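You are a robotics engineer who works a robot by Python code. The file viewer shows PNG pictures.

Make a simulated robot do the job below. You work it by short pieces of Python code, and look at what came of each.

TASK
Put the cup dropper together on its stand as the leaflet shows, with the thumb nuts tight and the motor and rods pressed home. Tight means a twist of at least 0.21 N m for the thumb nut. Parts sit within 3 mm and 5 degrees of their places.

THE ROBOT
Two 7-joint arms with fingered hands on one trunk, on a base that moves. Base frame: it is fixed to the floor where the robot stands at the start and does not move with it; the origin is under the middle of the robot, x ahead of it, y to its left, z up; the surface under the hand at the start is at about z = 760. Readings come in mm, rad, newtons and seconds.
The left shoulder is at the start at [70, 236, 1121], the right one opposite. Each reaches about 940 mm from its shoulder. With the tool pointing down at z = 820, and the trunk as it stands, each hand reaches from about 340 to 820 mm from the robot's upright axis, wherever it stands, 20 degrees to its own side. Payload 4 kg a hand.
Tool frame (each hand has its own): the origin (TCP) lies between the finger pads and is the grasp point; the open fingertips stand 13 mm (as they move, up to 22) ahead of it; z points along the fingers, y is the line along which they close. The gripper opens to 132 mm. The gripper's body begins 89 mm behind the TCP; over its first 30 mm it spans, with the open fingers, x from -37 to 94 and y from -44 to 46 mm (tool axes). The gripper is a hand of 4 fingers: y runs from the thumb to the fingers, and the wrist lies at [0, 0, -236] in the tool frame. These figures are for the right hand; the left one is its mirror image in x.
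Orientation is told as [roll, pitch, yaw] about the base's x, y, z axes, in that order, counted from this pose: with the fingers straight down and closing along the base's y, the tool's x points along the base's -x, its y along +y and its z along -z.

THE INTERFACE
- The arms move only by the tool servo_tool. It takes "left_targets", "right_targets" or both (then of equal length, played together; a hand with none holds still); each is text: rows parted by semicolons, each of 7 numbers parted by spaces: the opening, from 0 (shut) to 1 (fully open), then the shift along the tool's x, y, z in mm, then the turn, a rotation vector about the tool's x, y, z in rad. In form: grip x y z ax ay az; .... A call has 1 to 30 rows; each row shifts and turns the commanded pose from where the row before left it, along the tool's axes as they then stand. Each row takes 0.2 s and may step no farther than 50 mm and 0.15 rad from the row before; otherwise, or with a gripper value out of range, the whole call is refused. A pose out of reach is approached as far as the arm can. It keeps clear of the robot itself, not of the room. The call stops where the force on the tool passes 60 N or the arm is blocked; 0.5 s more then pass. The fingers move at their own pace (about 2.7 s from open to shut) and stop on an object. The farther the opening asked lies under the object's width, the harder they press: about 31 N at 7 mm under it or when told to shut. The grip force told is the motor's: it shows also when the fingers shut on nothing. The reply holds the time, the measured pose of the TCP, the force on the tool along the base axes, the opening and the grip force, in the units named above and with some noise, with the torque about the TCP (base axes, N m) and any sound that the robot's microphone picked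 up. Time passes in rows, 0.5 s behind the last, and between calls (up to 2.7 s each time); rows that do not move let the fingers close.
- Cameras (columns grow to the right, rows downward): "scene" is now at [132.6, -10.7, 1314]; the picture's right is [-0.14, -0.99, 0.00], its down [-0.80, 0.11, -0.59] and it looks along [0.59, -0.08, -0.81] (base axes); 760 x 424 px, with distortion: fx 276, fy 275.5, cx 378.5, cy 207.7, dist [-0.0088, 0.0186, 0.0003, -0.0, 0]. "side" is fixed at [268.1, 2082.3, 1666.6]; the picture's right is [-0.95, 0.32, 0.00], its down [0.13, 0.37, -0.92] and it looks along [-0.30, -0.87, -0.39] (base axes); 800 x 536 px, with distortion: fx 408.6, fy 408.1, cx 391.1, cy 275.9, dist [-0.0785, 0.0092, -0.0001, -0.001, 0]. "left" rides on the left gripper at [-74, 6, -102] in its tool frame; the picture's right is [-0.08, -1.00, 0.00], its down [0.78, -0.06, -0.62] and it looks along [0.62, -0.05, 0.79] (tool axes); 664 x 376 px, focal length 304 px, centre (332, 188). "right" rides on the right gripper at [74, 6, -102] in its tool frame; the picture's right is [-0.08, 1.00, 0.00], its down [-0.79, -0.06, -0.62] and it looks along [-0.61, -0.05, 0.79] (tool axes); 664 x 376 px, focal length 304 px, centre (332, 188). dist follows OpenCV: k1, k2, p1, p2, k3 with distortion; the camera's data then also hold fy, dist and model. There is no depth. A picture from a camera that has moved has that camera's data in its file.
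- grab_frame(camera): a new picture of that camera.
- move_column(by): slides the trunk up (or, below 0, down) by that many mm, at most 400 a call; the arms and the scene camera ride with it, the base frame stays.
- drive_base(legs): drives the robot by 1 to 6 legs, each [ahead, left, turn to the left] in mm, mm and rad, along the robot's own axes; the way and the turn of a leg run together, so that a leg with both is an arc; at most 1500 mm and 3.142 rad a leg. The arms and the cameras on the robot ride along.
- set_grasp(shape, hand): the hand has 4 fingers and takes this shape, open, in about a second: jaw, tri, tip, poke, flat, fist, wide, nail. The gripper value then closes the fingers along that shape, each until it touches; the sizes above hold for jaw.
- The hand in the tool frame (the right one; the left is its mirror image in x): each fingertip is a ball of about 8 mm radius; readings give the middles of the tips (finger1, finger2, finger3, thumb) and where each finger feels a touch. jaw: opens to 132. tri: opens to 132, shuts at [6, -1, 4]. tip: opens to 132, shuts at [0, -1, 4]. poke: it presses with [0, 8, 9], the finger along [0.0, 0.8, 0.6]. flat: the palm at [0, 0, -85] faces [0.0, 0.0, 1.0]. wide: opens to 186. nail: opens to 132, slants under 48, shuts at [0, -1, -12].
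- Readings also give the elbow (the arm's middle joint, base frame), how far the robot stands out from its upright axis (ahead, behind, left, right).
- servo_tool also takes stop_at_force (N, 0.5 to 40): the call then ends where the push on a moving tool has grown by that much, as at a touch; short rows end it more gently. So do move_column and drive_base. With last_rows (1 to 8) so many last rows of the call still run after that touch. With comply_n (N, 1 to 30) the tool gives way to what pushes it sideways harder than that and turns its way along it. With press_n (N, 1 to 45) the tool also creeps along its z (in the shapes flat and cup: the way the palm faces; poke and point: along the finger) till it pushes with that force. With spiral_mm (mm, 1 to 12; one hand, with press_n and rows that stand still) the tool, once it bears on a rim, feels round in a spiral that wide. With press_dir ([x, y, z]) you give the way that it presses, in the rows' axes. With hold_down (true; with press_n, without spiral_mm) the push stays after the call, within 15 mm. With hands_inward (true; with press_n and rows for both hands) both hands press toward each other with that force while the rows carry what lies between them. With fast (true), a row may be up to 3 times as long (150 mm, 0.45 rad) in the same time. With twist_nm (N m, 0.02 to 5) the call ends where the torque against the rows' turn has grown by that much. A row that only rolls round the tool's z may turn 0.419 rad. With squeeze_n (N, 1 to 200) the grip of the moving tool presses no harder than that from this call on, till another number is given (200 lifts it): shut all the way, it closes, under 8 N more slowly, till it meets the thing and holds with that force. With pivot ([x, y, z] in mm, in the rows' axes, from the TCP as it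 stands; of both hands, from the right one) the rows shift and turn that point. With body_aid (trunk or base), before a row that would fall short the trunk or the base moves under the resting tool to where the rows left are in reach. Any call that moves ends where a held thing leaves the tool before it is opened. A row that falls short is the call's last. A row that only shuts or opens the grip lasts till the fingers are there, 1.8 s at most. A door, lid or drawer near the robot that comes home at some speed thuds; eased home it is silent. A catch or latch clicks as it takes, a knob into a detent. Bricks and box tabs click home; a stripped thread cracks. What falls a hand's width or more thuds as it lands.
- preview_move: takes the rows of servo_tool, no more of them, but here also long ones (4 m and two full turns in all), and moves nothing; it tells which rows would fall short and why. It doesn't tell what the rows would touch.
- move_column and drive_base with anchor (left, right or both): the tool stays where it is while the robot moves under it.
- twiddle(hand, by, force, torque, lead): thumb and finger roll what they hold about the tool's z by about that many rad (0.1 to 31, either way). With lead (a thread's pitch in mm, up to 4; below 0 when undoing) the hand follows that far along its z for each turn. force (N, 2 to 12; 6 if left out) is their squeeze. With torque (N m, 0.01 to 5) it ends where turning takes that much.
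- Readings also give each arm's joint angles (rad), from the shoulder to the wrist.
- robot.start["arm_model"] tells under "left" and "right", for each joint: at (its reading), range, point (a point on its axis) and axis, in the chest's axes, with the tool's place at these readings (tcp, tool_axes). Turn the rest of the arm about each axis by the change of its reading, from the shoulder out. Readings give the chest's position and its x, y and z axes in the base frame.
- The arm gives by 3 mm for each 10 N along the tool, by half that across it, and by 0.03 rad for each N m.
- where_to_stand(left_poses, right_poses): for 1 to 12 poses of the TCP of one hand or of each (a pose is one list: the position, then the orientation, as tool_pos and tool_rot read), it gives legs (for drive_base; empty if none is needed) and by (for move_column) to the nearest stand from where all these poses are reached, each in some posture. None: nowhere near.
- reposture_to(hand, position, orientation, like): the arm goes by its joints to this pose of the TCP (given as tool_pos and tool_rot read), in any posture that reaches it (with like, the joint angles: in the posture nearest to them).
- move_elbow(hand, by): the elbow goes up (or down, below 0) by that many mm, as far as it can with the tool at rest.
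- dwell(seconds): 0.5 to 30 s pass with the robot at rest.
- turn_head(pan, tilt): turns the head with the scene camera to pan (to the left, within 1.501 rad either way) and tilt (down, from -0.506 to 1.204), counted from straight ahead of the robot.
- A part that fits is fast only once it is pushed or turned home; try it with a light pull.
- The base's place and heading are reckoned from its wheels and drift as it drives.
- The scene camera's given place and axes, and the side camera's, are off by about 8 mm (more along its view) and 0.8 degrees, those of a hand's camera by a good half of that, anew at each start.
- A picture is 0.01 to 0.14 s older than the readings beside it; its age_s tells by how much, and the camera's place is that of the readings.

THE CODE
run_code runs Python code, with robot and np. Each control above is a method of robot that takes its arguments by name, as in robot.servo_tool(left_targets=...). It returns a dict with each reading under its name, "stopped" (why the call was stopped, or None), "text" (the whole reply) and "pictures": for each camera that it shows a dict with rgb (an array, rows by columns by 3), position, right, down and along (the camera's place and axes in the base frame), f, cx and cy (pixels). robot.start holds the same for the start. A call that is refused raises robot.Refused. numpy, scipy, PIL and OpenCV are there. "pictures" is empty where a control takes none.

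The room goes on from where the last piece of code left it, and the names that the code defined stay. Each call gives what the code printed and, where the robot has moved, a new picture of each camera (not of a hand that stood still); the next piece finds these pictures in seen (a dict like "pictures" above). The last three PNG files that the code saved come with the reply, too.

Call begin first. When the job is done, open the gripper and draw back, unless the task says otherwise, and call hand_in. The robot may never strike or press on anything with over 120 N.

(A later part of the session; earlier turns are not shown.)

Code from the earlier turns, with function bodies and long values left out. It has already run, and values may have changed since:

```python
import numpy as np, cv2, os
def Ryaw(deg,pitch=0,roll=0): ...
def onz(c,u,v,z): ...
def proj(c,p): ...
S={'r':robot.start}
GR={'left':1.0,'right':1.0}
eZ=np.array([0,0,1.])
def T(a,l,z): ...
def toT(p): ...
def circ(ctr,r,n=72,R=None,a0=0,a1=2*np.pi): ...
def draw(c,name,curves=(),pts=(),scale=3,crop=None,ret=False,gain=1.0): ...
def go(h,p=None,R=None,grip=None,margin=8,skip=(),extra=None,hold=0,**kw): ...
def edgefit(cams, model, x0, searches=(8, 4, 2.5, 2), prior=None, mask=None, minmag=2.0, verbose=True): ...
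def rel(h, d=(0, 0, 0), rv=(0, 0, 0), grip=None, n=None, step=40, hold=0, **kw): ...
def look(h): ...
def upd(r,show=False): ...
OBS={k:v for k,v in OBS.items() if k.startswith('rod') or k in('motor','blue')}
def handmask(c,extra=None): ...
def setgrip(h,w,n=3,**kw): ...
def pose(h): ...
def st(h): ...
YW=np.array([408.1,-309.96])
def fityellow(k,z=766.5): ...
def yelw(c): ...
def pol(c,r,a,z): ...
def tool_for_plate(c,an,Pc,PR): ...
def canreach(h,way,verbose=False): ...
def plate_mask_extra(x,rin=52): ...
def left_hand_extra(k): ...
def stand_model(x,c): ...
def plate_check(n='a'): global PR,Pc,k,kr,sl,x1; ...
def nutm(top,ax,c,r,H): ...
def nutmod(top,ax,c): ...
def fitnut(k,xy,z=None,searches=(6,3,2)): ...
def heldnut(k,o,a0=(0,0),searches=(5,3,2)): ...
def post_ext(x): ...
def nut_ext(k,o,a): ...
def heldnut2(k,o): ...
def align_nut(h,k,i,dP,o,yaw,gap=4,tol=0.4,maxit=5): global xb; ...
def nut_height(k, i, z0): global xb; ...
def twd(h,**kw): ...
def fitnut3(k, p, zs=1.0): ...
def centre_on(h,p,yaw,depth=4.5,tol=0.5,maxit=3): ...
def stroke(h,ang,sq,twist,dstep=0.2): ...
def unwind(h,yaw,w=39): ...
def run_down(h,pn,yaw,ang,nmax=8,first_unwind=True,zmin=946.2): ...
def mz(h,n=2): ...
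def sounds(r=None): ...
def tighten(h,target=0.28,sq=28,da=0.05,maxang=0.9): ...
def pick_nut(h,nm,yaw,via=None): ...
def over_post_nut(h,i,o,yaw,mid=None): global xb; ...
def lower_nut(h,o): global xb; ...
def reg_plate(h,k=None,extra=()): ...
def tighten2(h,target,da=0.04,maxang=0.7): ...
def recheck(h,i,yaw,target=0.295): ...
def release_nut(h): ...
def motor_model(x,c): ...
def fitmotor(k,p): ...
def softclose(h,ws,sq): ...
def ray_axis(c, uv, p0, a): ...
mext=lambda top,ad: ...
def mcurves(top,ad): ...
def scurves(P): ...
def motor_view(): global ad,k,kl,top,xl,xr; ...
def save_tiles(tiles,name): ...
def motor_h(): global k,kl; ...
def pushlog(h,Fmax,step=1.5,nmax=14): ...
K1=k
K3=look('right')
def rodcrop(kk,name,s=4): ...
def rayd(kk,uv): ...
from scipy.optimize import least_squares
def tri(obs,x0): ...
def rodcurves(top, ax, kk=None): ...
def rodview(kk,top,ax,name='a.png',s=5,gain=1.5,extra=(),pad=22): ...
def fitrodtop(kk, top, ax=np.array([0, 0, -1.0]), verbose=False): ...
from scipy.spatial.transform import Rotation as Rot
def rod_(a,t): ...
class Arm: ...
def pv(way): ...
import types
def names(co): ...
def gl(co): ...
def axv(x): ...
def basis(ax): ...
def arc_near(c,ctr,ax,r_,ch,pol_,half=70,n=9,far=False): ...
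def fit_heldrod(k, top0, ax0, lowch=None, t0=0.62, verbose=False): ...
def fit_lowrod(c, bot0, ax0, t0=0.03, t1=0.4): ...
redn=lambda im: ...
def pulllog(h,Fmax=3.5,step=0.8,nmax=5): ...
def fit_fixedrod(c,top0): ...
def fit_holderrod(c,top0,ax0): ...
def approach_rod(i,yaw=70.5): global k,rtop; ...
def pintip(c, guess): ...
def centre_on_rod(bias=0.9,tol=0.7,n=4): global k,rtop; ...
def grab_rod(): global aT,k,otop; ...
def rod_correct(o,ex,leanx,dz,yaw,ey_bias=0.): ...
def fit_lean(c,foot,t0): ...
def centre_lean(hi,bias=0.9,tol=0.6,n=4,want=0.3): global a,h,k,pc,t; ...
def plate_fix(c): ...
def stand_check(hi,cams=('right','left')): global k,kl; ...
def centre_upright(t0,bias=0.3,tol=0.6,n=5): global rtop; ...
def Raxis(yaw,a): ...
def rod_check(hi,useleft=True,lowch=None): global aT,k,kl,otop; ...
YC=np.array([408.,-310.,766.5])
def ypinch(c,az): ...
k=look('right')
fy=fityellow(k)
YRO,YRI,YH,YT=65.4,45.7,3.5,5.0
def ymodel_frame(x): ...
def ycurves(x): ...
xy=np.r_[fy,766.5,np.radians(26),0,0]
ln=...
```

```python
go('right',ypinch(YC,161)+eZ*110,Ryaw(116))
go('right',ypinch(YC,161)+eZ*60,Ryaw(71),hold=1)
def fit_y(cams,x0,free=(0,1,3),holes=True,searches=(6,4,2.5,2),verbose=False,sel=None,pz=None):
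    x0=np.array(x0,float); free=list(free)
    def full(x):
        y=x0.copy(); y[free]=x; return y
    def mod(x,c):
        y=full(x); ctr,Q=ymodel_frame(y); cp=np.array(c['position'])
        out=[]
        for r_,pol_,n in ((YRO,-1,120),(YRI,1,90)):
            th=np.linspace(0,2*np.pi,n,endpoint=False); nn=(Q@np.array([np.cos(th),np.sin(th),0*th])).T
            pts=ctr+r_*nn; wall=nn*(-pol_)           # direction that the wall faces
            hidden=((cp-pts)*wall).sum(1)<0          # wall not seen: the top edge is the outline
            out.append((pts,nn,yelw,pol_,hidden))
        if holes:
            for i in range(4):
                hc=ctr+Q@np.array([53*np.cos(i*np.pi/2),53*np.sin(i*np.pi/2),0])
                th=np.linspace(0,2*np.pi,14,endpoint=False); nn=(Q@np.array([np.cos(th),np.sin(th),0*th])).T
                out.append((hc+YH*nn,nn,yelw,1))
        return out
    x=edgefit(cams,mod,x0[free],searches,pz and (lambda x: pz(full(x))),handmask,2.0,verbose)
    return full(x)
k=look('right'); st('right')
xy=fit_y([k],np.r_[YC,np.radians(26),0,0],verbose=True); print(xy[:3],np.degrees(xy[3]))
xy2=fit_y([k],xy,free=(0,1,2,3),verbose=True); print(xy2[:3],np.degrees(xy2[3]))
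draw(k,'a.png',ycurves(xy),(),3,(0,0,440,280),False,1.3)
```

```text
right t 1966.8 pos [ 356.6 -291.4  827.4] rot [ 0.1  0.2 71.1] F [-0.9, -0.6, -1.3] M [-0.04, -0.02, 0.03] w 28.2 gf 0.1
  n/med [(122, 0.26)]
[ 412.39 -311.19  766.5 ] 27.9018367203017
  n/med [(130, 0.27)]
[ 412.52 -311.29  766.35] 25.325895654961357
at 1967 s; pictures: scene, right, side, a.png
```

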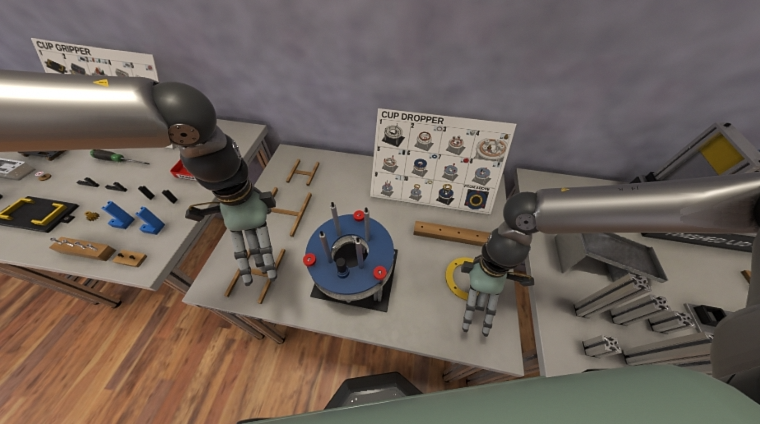

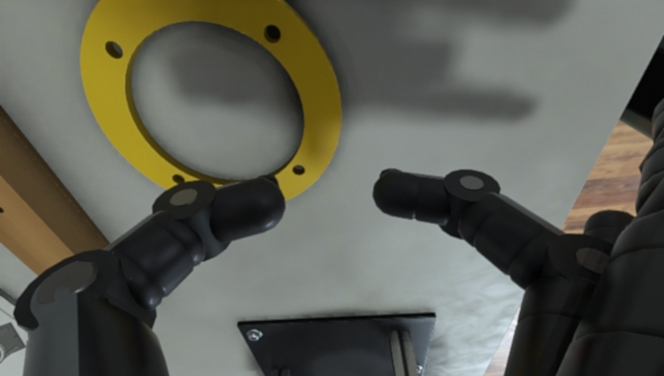

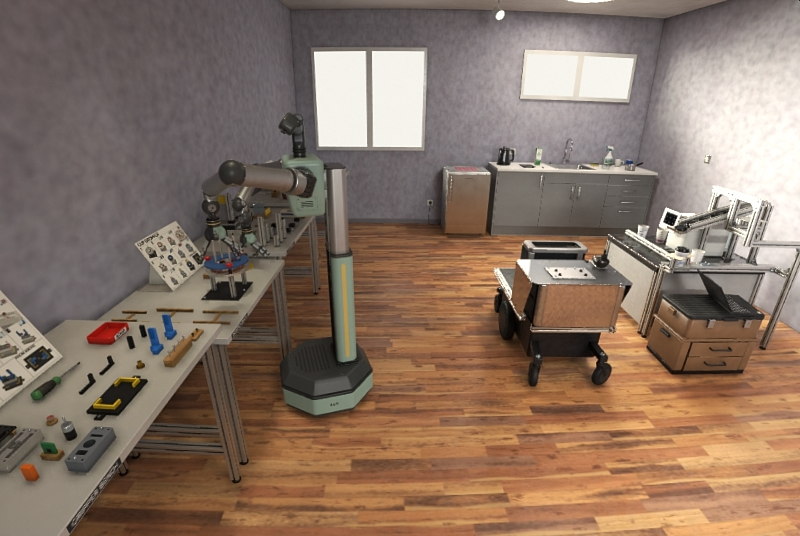

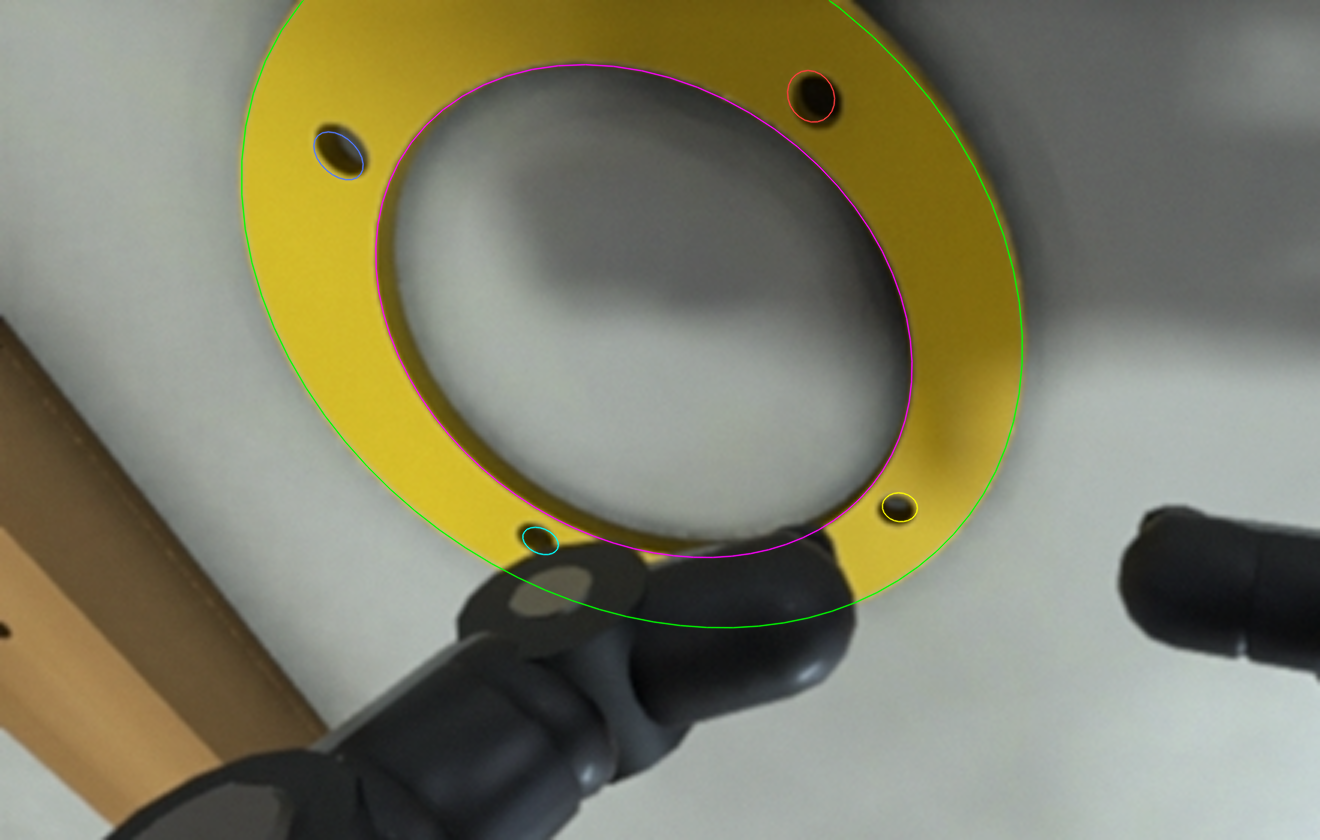

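```python
YH=4.0
xy=fit_y([k],np.r_[xy[:3],np.radians(26.5),0,0],searches=(4,3,2,2),verbose=True); print(xy[:3],np.degrees(xy[3]))
ph=np.degrees(xy[3]); az=ph+135; yaw=az-90
OBS['yellow']=(xy[:2].copy(),66,767)
p,R=pose('right'); Rn=Ryaw(yaw)
tg=ypinch(xy[:3],az)+0.7*Rn[:,1]; tg[2]=778
rel('right',tg-p,Rot.from_matrix(Rn@R.T).as_rotvec(),n=5,hold=2,stop_at_force=3)
k=look('right'); p,R=pose('right'); st('right')
xy=fit_y([k],xy,searches=(4,3,2,2),verbose=True); print(xy[:3],np.degrees(xy[3]))
print('ring centre in tool',R.T@(xy[:3]-p), S['r']['right_fingertips'])
draw(k,'a.png',ycurves(xy),(),3,(0,0,440,300),False,1.3)
```

```text
n/med [(128, 0.26)]
[ 412.43 -311.27  766.5 ] 25.28276006611786
right t 1969.8 pos [ 358.  -291.7  776.2] rot [-0.4  0.1 70.1] F [0.0, 1.3, 1.0] M [-0.01, 0.04, -0.02] w 28.2 gf 0.1
  n/med [(109, 0.39)]
[ 412.49 -311.17  766.5 ] 25.42743886729913
ring centre in tool [ -0.21 -57.8   10.1 ] [[23.5, 102.6, -12.8], [-1.2, 22.6, -10.7], [-22.9, 101.6, -11.7], [-0.1, -24.4, -11.5]]
at 1970 s; pictures: scene, right, side, a.png
```

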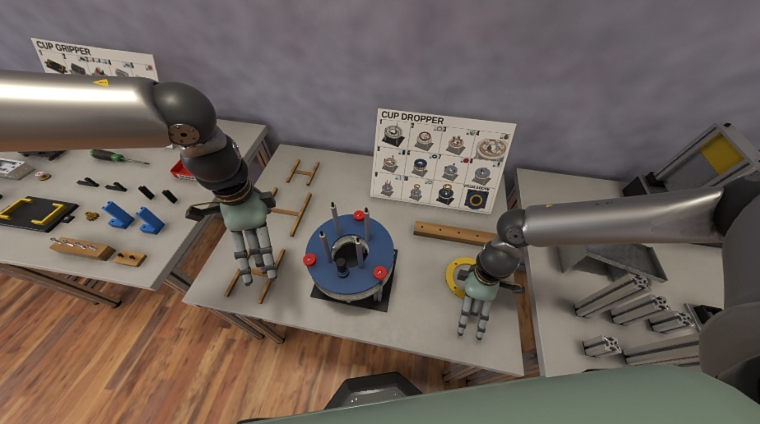

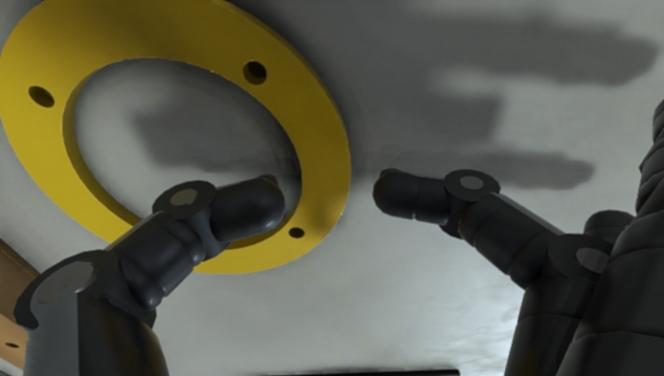

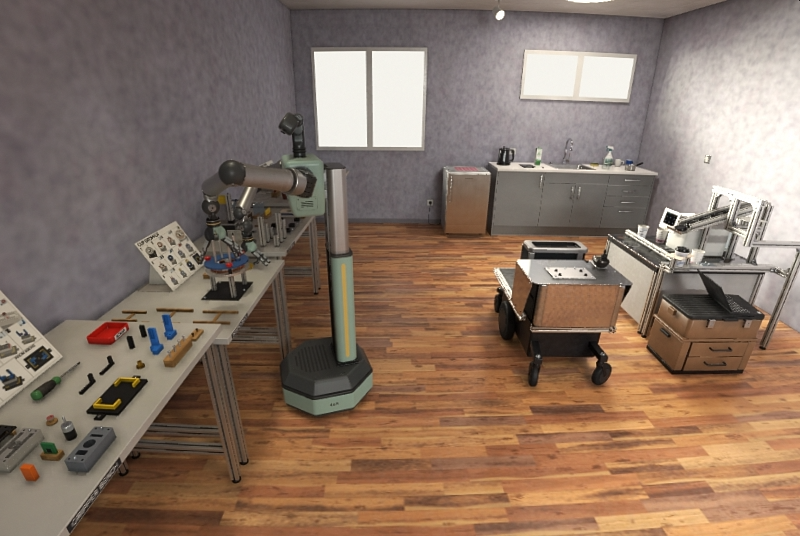

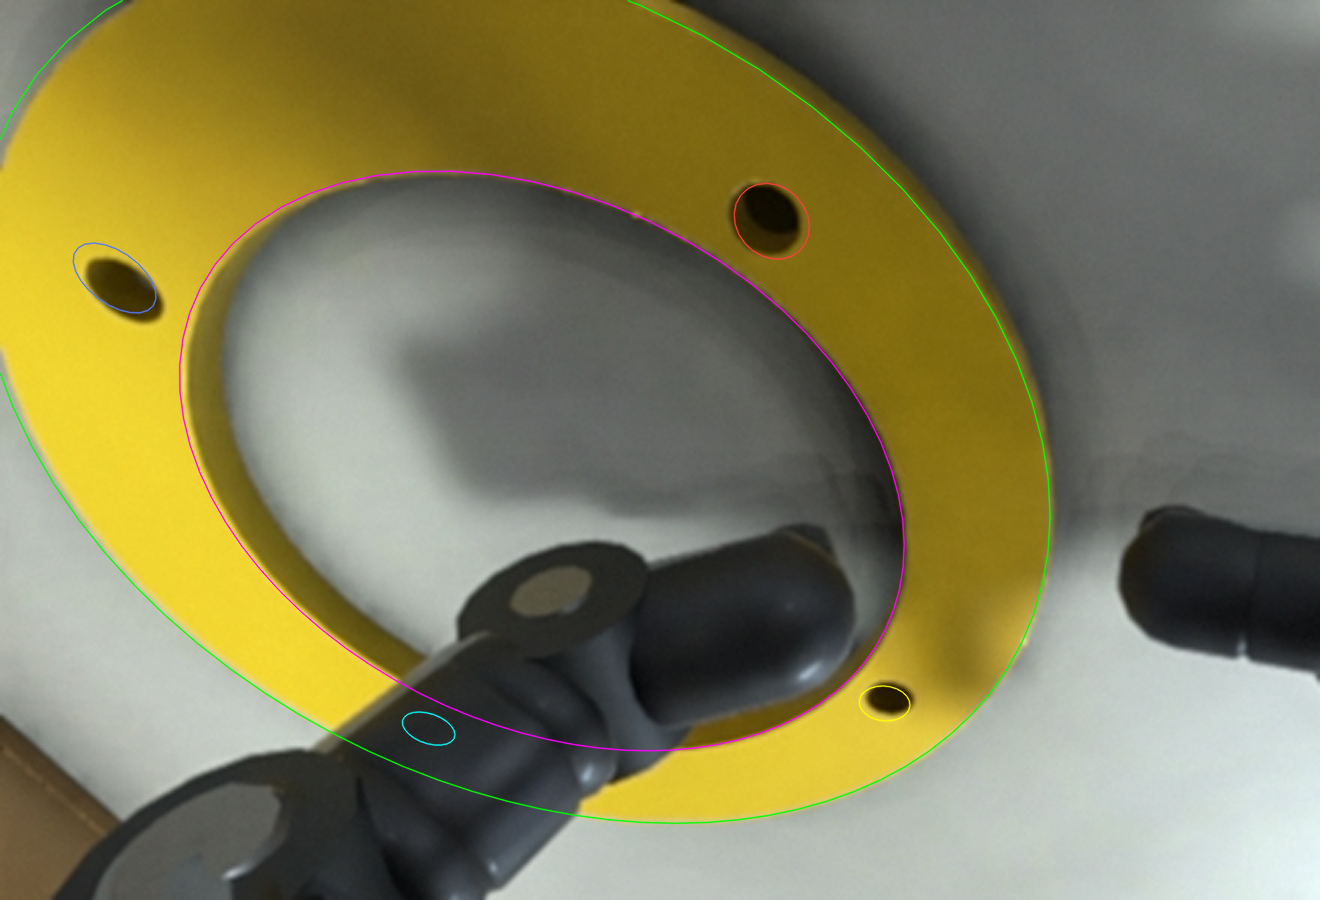

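```python
p,R=pose('right'); Rn=Ryaw(71.3)
rel('right',-1.2*R[:,1]+np.array([0,0,-10]),Rot.from_matrix(Rn@R.T).as_rotvec(),n=4,stop_at_force=2.5)
st('right')
r=rel('right',np.array([0,0,-14.]),n=12,stop_at_force=2.5)
st('right'); print(S['r'].get('right_touch'),S['r']['right_fingertips'])
```

```text
right t 1971.1 pos [ 360.6 -293.7  767.1] rot [-0.2  0.1 71.1] F [0.3, -0.2, -0.7] M [-0.01, -0.03, 0.01] w 28.2 gf 0.1
STOPPED: stopped in row 12 (right hand): the force on the tool changed by as much as was asked; the commanded pose now 
right t 1974.0 pos [ 360.4 -294.1  758. ] rot [-0.3  0.1 71.1] F [0.1, -0.9, 0.3] M [-0.04, 0.01, 0.0] w 28.6 gf 0.0
[None, [-0.9, 18.1, -3.5], None, None] [[23.5, 102.6, -12.8], [-1.2, 22.6, -10.7], [-22.9, 101.6, -11.7], [-0.1, -24.4, -11.5]]
at 1974 s; pictures: scene, right, side
```

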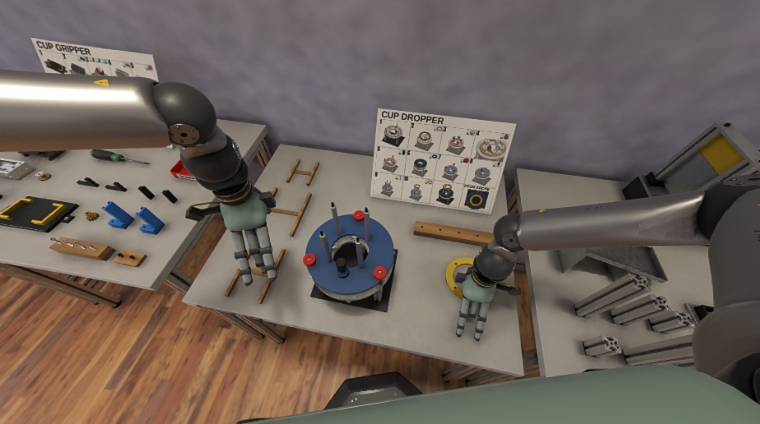

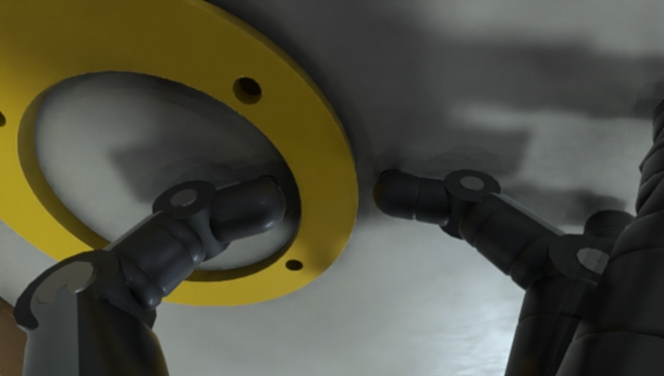

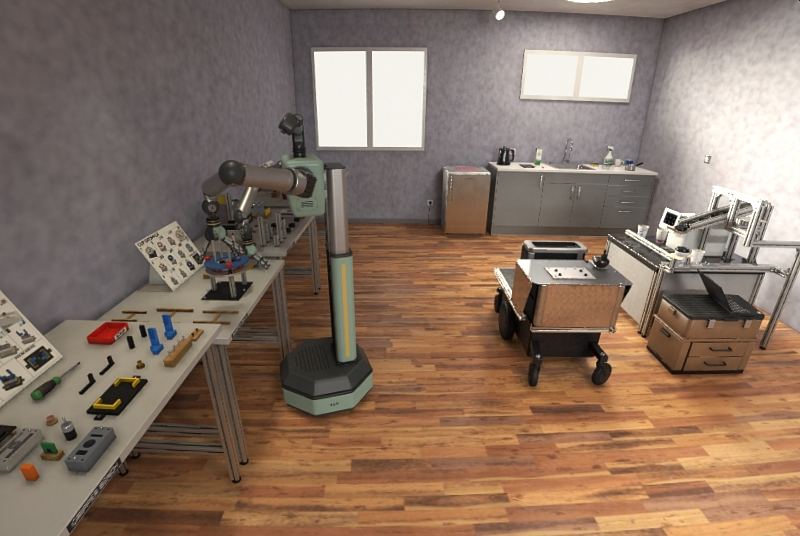

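```python
g=GR['right']
upd(robot.servo_tool(right_targets=';'.join([f"{g} 0 0 0 0 0 0"]*3),press_n=3))
st('right'); print(S['r'].get('right_touch'))
upd(robot.servo_tool(right_targets=';'.join(["0 0 0 0 0 0 0"]*8),press_n=3,squeeze_n=8)); GR['right']=0.
st('right'); print(S['r'].get('right_touch'),S['r']['right_fingertips'])
k=look('right'); p,R=pose('right')
xy=fit_y([k],np.r_[xy[:3],np.radians(26.5),0,0],searches=(6,4,2,2),verbose=True); print(xy[:3],np.degrees(xy[3]),R.T@(xy[:3]-p))
ky0=k; py0,Ry0=p,R
rel('right',np.array([0,0,9.]),n=3,hold=2)
st('right'); print(S['r'].get('right_touch'),S['r']['right_fingertips'])
k=look('right')
```

```text
right t 1974.8 pos [ 360.3 -294.1  757.7] rot [-0.3  0.1 71.1] F [-0.3, 0.6, 3.4] M [0.05, 0.03, 0.04] w 29.7 gf 0.1
[None, [0.3, 18.4, -2.5], None, [0.2, -24.4, -3.2]]
right t 1976.7 pos [ 358.5 -292.5  755.7] rot [ 0.8 -0.1 71.1] F [-1.7, -0.1, 4.6] M [0.13, 0.43, 0.01] w 14.9 gf 8.1
[[22.9, 98.3, -1.9], [0.1, 8.2, -9.4], [-23.1, 98.1, -1.5], [-0.7, -11.2, -9.5]] [[22.8, 97.8, -8.1], [0.4, 13.9, -12.7], [-23.0, 97.9, -7.4], [0.1, -18.3, -12.6]]
  n/med [(77, 0.31)]
[ 411.03 -311.07  766.5 ] 26.696786926286524 [  0.28 -56.    -9.47]
right t 1978.7 pos [ 358.1 -292.3  765. ] rot [ 0.3 -0.3 71.3] F [-1.0, -0.1, 2.0] M [0.08, 0.21, 0.04] w 11.8 gf 8.1
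[[23.9, 89.4, 6.5], [0.2, 7.7, -3.5], [-23.4, 86.2, 6.8], [2.9, -12.3, -3.0]] [[23.0, 89.0, -1.2], [0.1, 12.6, -11.4], [-23.1, 86.4, -0.9], [0.8, -18.6, -11.8]]
at 1979 s; pictures: scene, right, side
```

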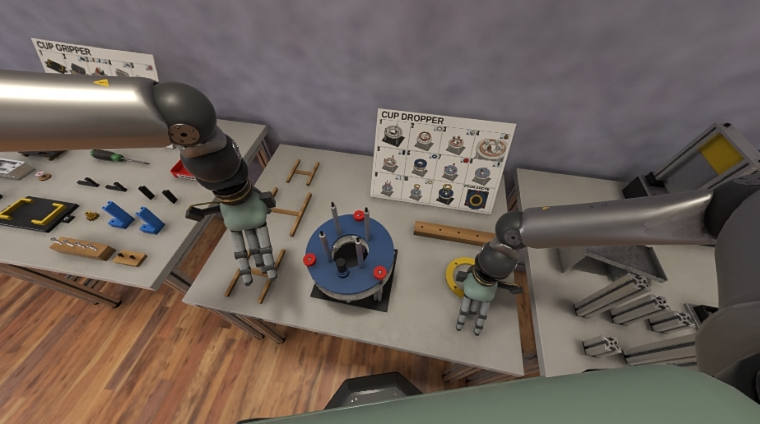

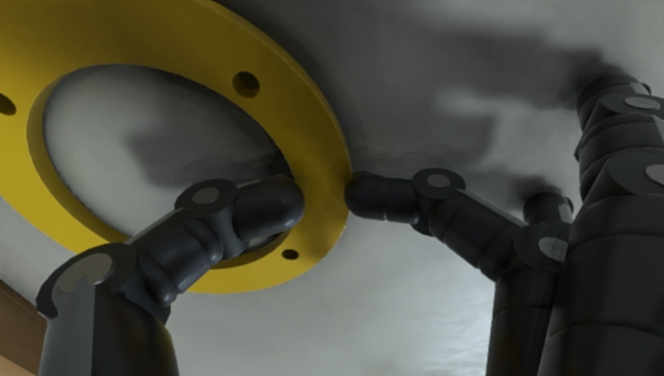

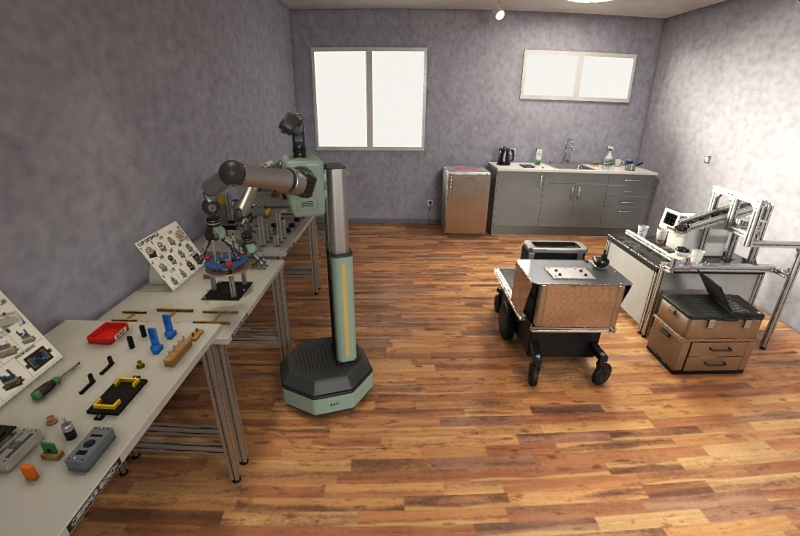

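```python
p,R=pose('right')
xy=fit_y([k],np.r_[xy[:2],769,xy[3],0,0],free=(0,1,2,3,4,5),searches=(8,6,4,3,2),verbose=True)
def yreport(xy,p,R):
    c,Q=ymodel_frame(xy); n=Q[:,2]
    print('ring',np.round(c,1),'phase',round(np.degrees(xy[3]),1),'tilt deg about x,y',np.round(np.degrees(xy[4:6]),1),'| in tool',np.round(R.T@(c-p),1),'normal',np.round(np.degrees(R.T@n)[:2],1))
yreport(xy,p,R)
draw(k,'a.png',ycurves(xy),(),3,(0,0,440,330),False,1.5)
```

```text
n/med [(87, 0.22)]
ring [ 413.2 -311.7  767.7] phase 25.8 tilt deg about x,y [0.5 2. ] | in tool [  0.9 -58.4  -2.9] normal [-0.4 -1.5]
at 1979 s; pictures: a.png
```

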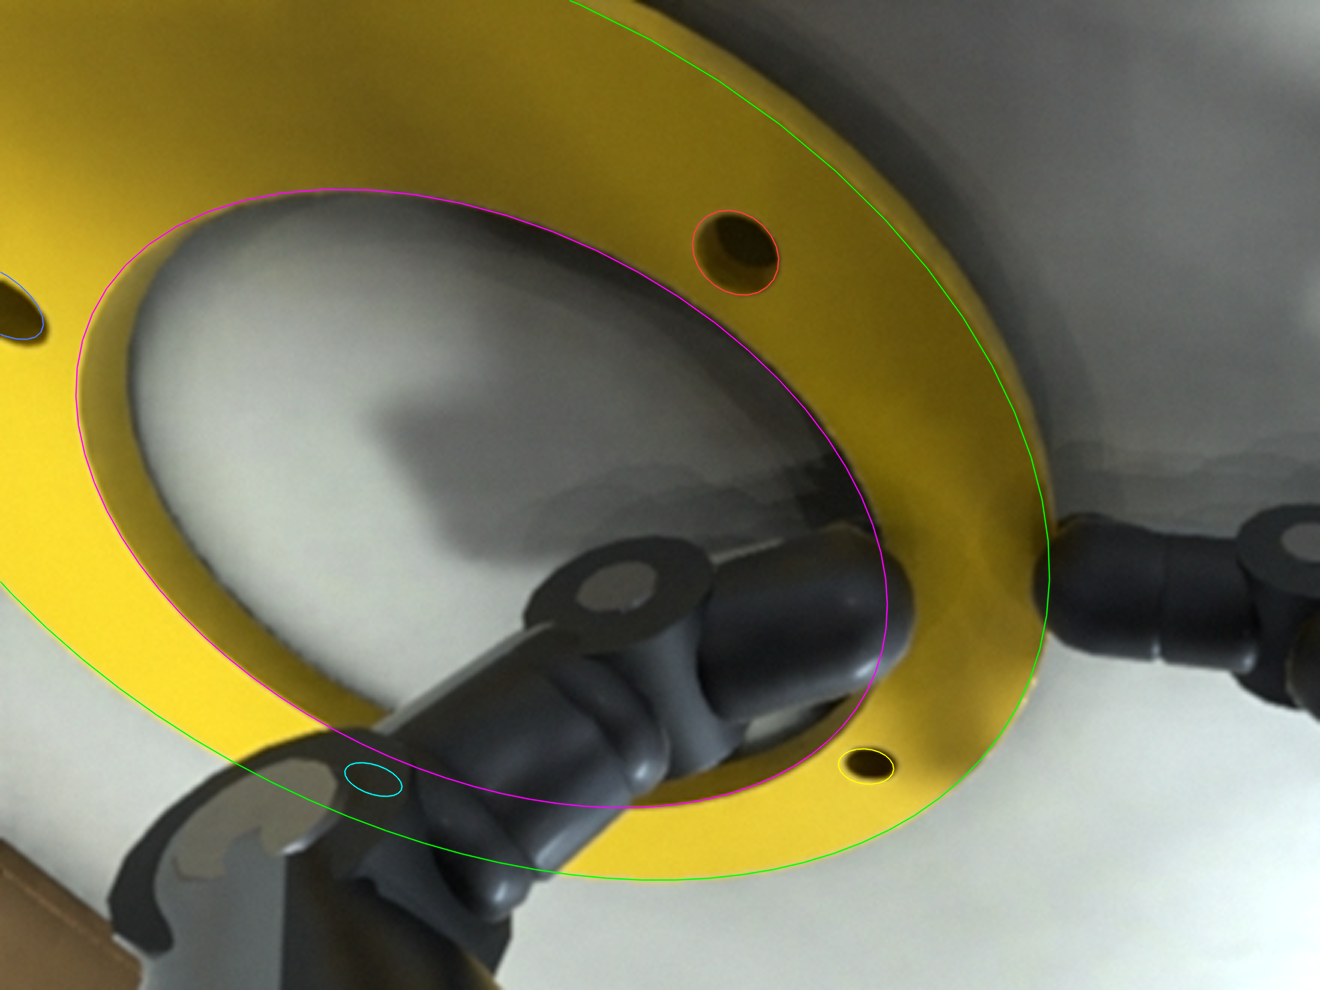

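```python
def ylook(name='a.png',box=(0,0,440,330),free=(0,1,2,3,4,5),x0=None):
    global k,xy,oY
    k=look('right'); p,R=pose('right')
    if x0 is None:
        c=p+R@oY[0]; Q=R@oY[1]; n=Q[:,2]
        w=np.cross(eZ,n); tl=w; Qz=Rot.from_rotvec(tl).as_matrix().T@Q
        x0=np.r_[c,np.arctan2(Qz[1,0],Qz[0,0]),tl[:2]]
    xy=fit_y([k],x0,free=free,searches=(10,7,5,3,2),verbose=True)
    c,Q=ymodel_frame(xy); oY=(R.T@(c-p),R.T@Q)
    yreport(xy,p,R); pin_=c+(Q@Q.T)@np.zeros(3)
    d=R[:,1]-Q[:,2]*(R[:,1]@Q[:,2]); d/=np.linalg.norm(d)
    print('  top at pinch in tool',np.round(R.T@(c+55.5*d-p),1),'far side z',round((c-65*d)[2],1))
    draw(k,name,ycurves(xy),(),2,box,False,1.5)
c_,Q_=ymodel_frame(xy); oY=(R.T@(c_-p),R.T@Q_)
upd(robot.servo_tool(right_targets=';'.join(["0 0 0 -1.5 0 0 0"]*5+["0 0 0 0 0 0 0"]*2),squeeze_n=12))
st('right'); print(S['r'].get('right_touch'),S['r']['right_fingertips'])
ylook(x0=xy+np.array([0,0,3.5,0,0.015,0.05]))
```

```text
right t 1980.7 pos [ 359.9 -293.5  773.9] rot [ 0.1 -0.2 71.2] F [0.2, -0.1, 0.2] M [0.02, 0.01, 0.0] w 10.3 gf 12.1
[None, [2.4, 6.8, -2.8], None, [2.2, -11.4, -2.8]] [[22.8, 80.7, 2.9], [0.1, 12.6, -11.4], [-23.5, 78.3, 3.8], [-0.4, -17.9, -11.0]]
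  n/med [(74, 0.45)]
ring [ 415.1 -312.3  770.8] phase 25.4 tilt deg about x,y [2.6 6. ] | in tool [ -0.  -58.4   2.9] normal [ 0.3 -6.4]
  top at pinch in tool [ 0.  -3.3 -3.3] far side z 763.5
at 1981 s; pictures: scene, right, side, a.png
```

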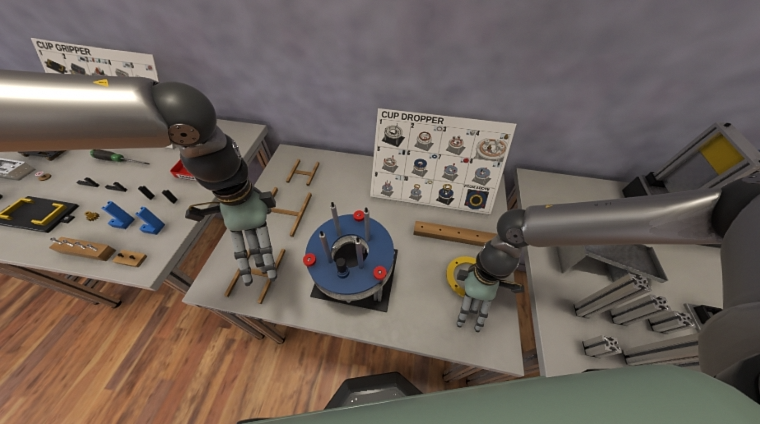

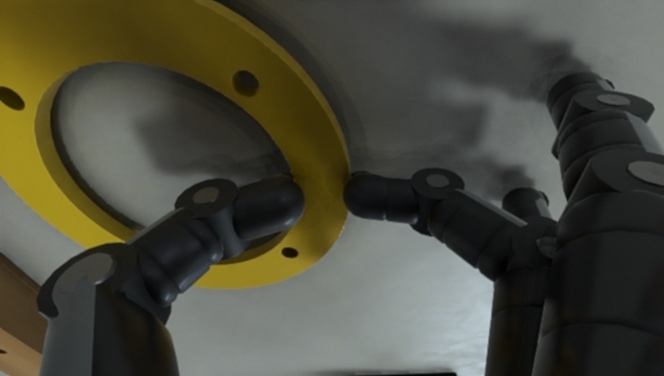

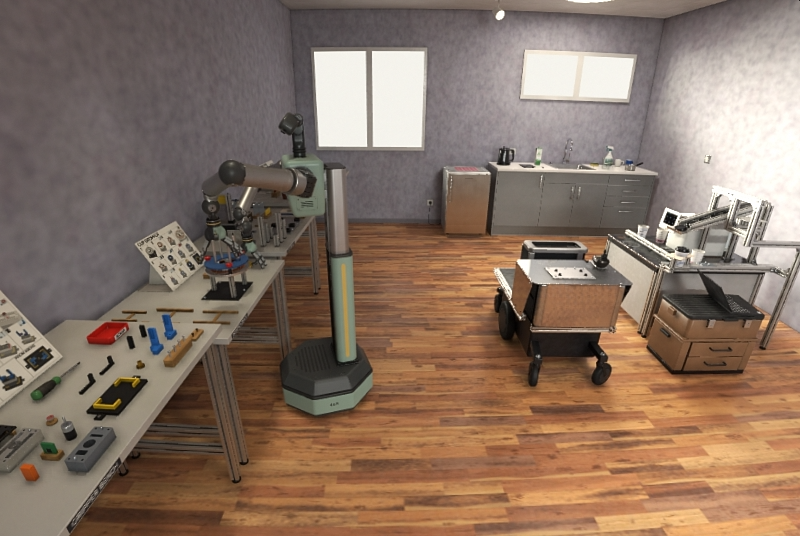

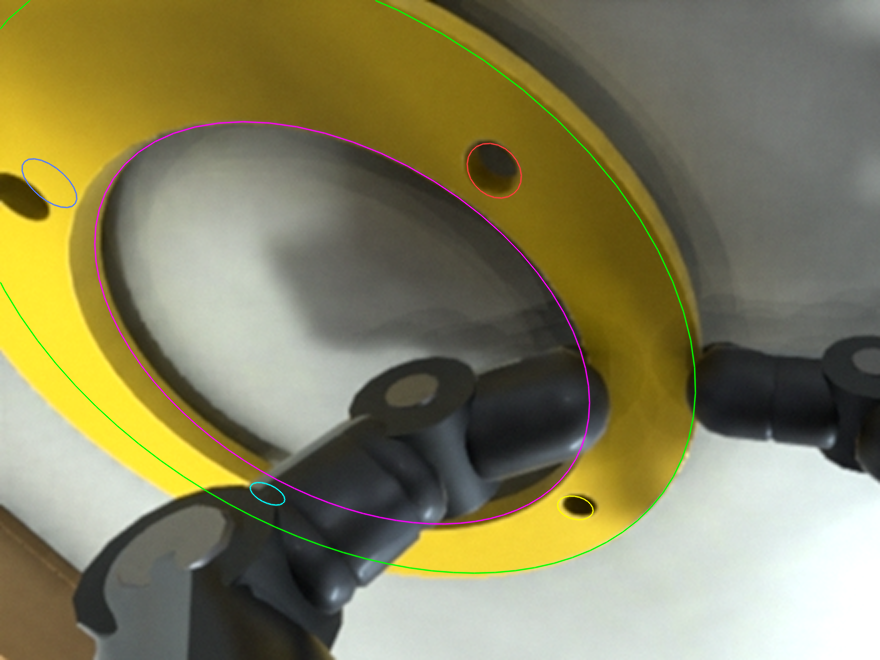

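```python
import scipy.ndimage as ndi
def holeblob(c,uv,rad=22):
    im=c['rgb'].astype(float); y=(im[...,0]+im[...,1])/2-im[...,2]
    x0,y0=int(round(uv[0])),int(round(uv[1]))
    xa,xb,ya,yb=max(0,x0-rad),min(664,x0+rad+1),max(0,y0-rad),min(376,y0+rad+1)
    sub=ndi.gaussian_filter(y[ya:yb,xa:xb],0.6); hi_=np.percentile(sub,70); lo=np.percentile(sub,1)
    lab,n=ndi.label(sub<lo+0.62*(hi_-lo))
    best=None
    for l in range(1,n+1):
        ys,xs=np.nonzero(lab==l)
        if len(ys)<12: continue
        cx,cy=xs.mean()+xa,ys.mean()+ya; d=np.hypot(cx-uv[0],cy-uv[1])
        edge=xs.min()==0 or ys.min()==0 or xs.max()==sub.shape[1]-1 or ys.max()==sub.shape[0]-1
        if best is None or d<best[0]: best=(d,cx,cy,len(ys),edge)
    return best
def yhole(x,i):
    c,Q=ymodel_frame(x); return c+Q@np.array([53*np.cos(i*np.pi/2),53*np.sin(i*np.pi/2),0])
def ypnp(c,obs,x0):
    f=lambda x: np.r_[np.concatenate([proj(c,yhole(x,i))-np.array(uv) for i,uv in obs.items()]),(x-x0)*np.array([.01,.01,.01,.5,.5,.5])]
    return least_squares(f,x0).x
print([np.round(proj(k,yhole(xy,i))) for i in range(4)])
obs={}
for i,uv in ((1,(290,252)),(2,(246,82)),(3,(11,98))):
    b=holeblob(k,uv); print(i,b); obs[i]=b[1:3]
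x1=ypnp(k,obs,xy); yreport(x1,*pose('right'))
ylook(x0=x1)
```

```text
[array([133., 246.]), array([287., 254.]), array([247.,  85.]), array([24., 91.])]
1 (np.float64(0.5440208811578827), np.float64(289.47222222222223), np.float64(252.13194444444446), 144, np.False_)
2 (np.float64(0.3501150277922339), np.float64(245.68684759916493), np.float64(81.84342379958247), 479, np.False_)
3 (np.float64(0.33343080957302357), np.float64(10.915632754342433), np.float64(98.3225806451613), 403, np.True_)
ring [ 414.7 -312.5  773.4] phase 26.4 tilt deg about x,y [1.4 2.3] | in tool [  0.3 -58.1   0.4] normal [ 0.3 -2.6]
  n/med [(89, 0.16)]
ring [ 414.2 -312.9  774.3] phase 24.7 tilt deg about x,y [0.5 3. ] | in tool [  0.9 -57.8  -0.6] normal [-0.7 -2.9]
  top at pinch in tool [ 0.9 -2.4 -3.4] far side z 770.9
at 1982 s; pictures: scene, side, a.png
```

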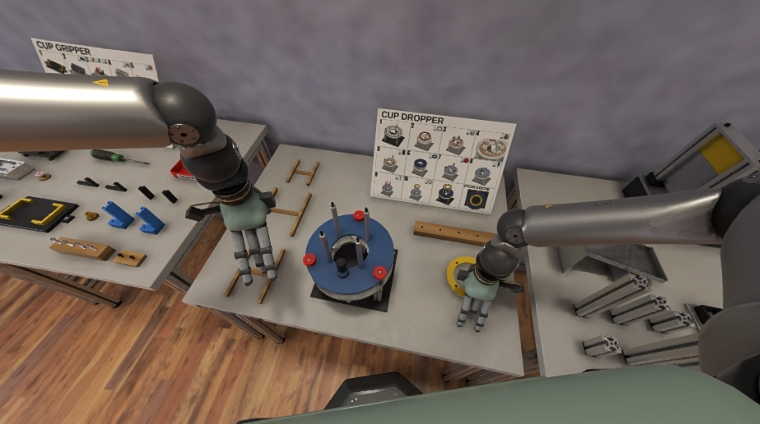

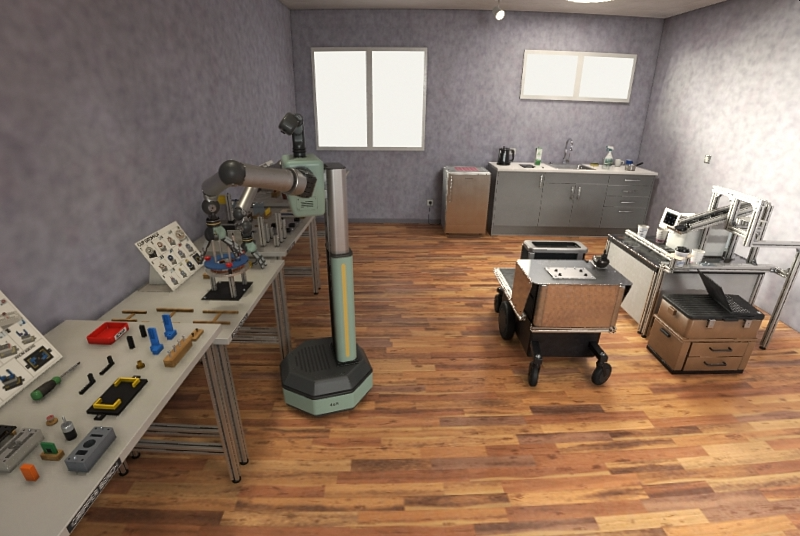

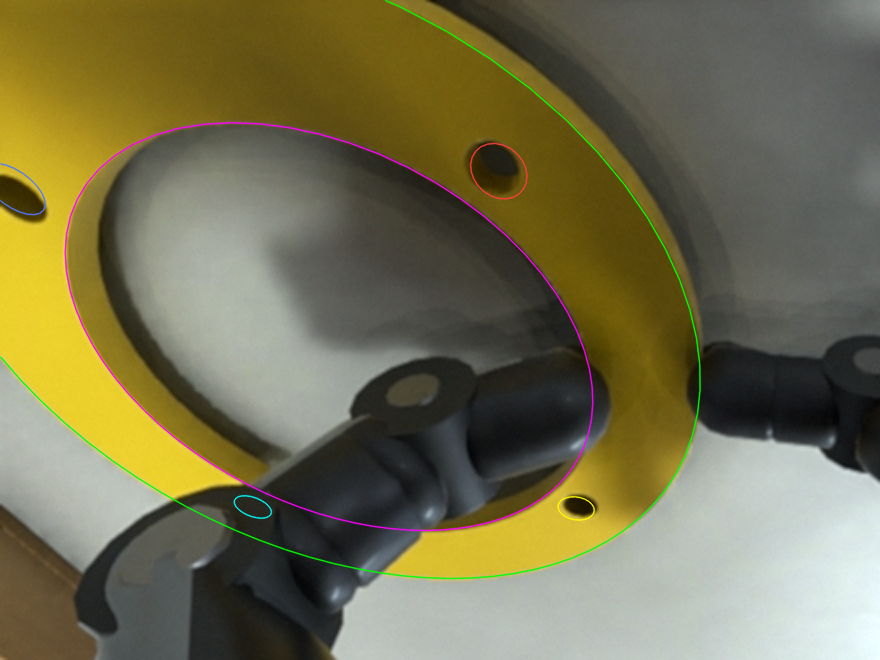

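```python
xc=fit_y([ky0],np.r_[411,-311,766.5,np.radians(26.5),0,0],free=(0,1,2,3,4,5),searches=(4,3,2)); yreport(xc,py0,Ry0)
def yholes(c,x,ids=(1,2,3)):
    return {i:np.round(holeblob(c,proj(c,yhole(x,i)))[1:3],2) for i in ids}
print(yholes(k,x1))
for rep in range(3):
    upd(robot.servo_tool(right_targets=';'.join(["0 0 0 -4 0 0 0","0 0 0 4 0 0 0","0 8 0 0 0 0 0","0 -8 0 0 0 0 0","0 0 8 0 0 0 0","0 0 -8 0 0 0 0"]*2+["0 0 0 0 0 0 0"]*8)))
    upd(robot.dwell(seconds=5))
    k=look('right'); print(S['r']['t'],yholes(k,x1),S['r']['right_gripper_width'],S['r']['right_finger_force'],S['r'].get('right_touch'))
```

```text
ring [ 411.1 -311.4  766.6] phase 26.3 tilt deg about x,y [0.2 0.6] | in tool [  0.5 -56.1  -9.5] normal [0.  0.5]
{1: array([289.92, 252.21]), 2: array([246.11,  82.05]), 3: array([10.  , 99.52])}
1991.3 {1: array([289.78, 251.24]), 2: array([246.07,  81.68]), 3: array([12.89, 95.55])} 10.0 12.1 [None, [1.8, 7.2, -3.0], None, [3.5, -12.5, -2.3]]
2000.9 {1: array([290.81, 253.03]), 2: array([247.77,  83.06]), 3: array([  5.39, 106.84])} 9.7 12.1 [None, [2.0, 7.7, -3.3], None, [3.1, -10.6, -2.7]]
2010.5 {1: array([290.91, 252.92]), 2: array([247.7 ,  82.92]), 3: array([  5.39, 106.75])} 9.8 11.8 [None, [2.1, 8.0, -3.0], None, [2.0, -10.9, -3.1]]
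at 2011 s; pictures: scene, side
```

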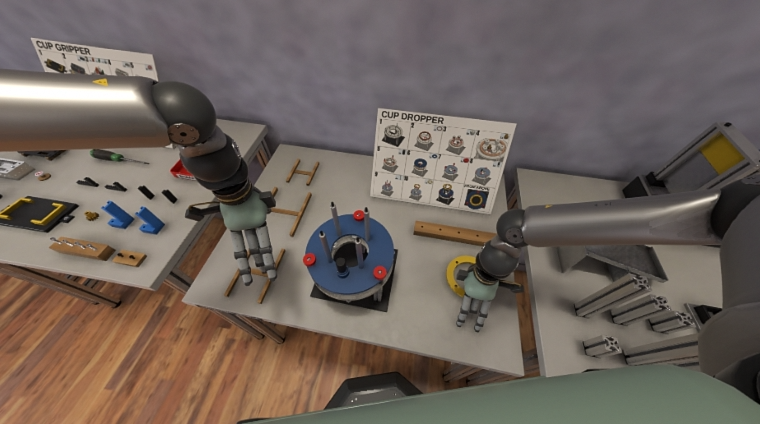

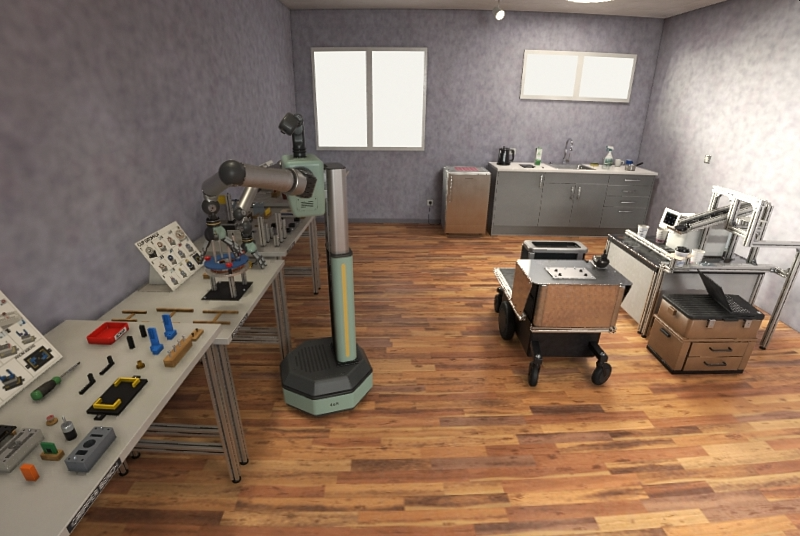

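```python
def yfit2(c,x0,ids=(1,2)):
    # outline fit plus the middles of the holes that are wholly in view
    x=fit_y([c],x0,free=(0,1,2,3,4,5),holes=False,searches=(8,6,4,3,2)) if False else np.array(x0,float)
    for it in range(2):
        x=fit_y([c],x,free=(0,1,2,4,5),holes=False,searches=(7,5,3,2) if it==0 else (3,2))
        obs={}
        for i in ids:
            b=holeblob(c,proj(c,yhole(x,i)))
            if b and not b[4]: obs[i]=np.array(b[1:3])
        if obs:
            f=lambda v: np.concatenate([proj(c,yhole(np.r_[x[:3],v,x[4:]],i))-uv for i,uv in obs.items()])
            s=least_squares(f,[x[3]]); x[3]=s.x[0]; res=np.round(s.fun,1)
    return x,(res if obs else None)
def yguess():
    p,R=pose('right'); c=p+R@oY[0]; Q=R@oY[1]; n=Q[:,2]; tl=np.cross(eZ,n); Qz=Rot.from_rotvec(tl).as_matrix().T@Q
    return np.r_[c,np.arctan2(Qz[1,0],Qz[0,0]),tl[:2]]
def ylook(name='a.png',box=(0,0,440,330),extra=(),ids=(1,2)):
    global k,xy,oY
    k=look('right'); p,R=pose('right')
    xy,res=yfit2(k,yguess(),ids); c,Q=ymodel_frame(xy); oY=(R.T@(c-p),R.T@Q)
    yreport(xy,p,R); d=R[:,1]-Q[:,2]*(R[:,1]@Q[:,2]); d/=np.linalg.norm(d)
    print('  top at pinch in tool',np.round(R.T@(c+55.5*d-p),1),'hole residuals px',res)
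    draw(k,name,ycurves(xy)+list(extra),(),3,box,False,1.4)
rel('right',np.array([0,0,24.]),n=4,hold=1)
st('right')
ylook()
```

```text
right t 2012.0 pos [ 361.1 -293.6  795.5] rot [ 0.2 -0.2 71.2] F [0.0, -0.1, -0.1] M [0.04, 0.05, 0.02] w 9.8 gf 12.2
ring [ 414.7 -312.3  798.6] phase 26.0 tilt deg about x,y [-0.2  0.3] | in tool [  0.5 -56.5  -3.1] normal [-0.6 -0.1]
  top at pinch in tool [ 0.5 -1.  -3.3] hole residuals px [-0.  -0.3  0.6 -0.6]
at 2012 s; pictures: scene, right, side, a.png
```

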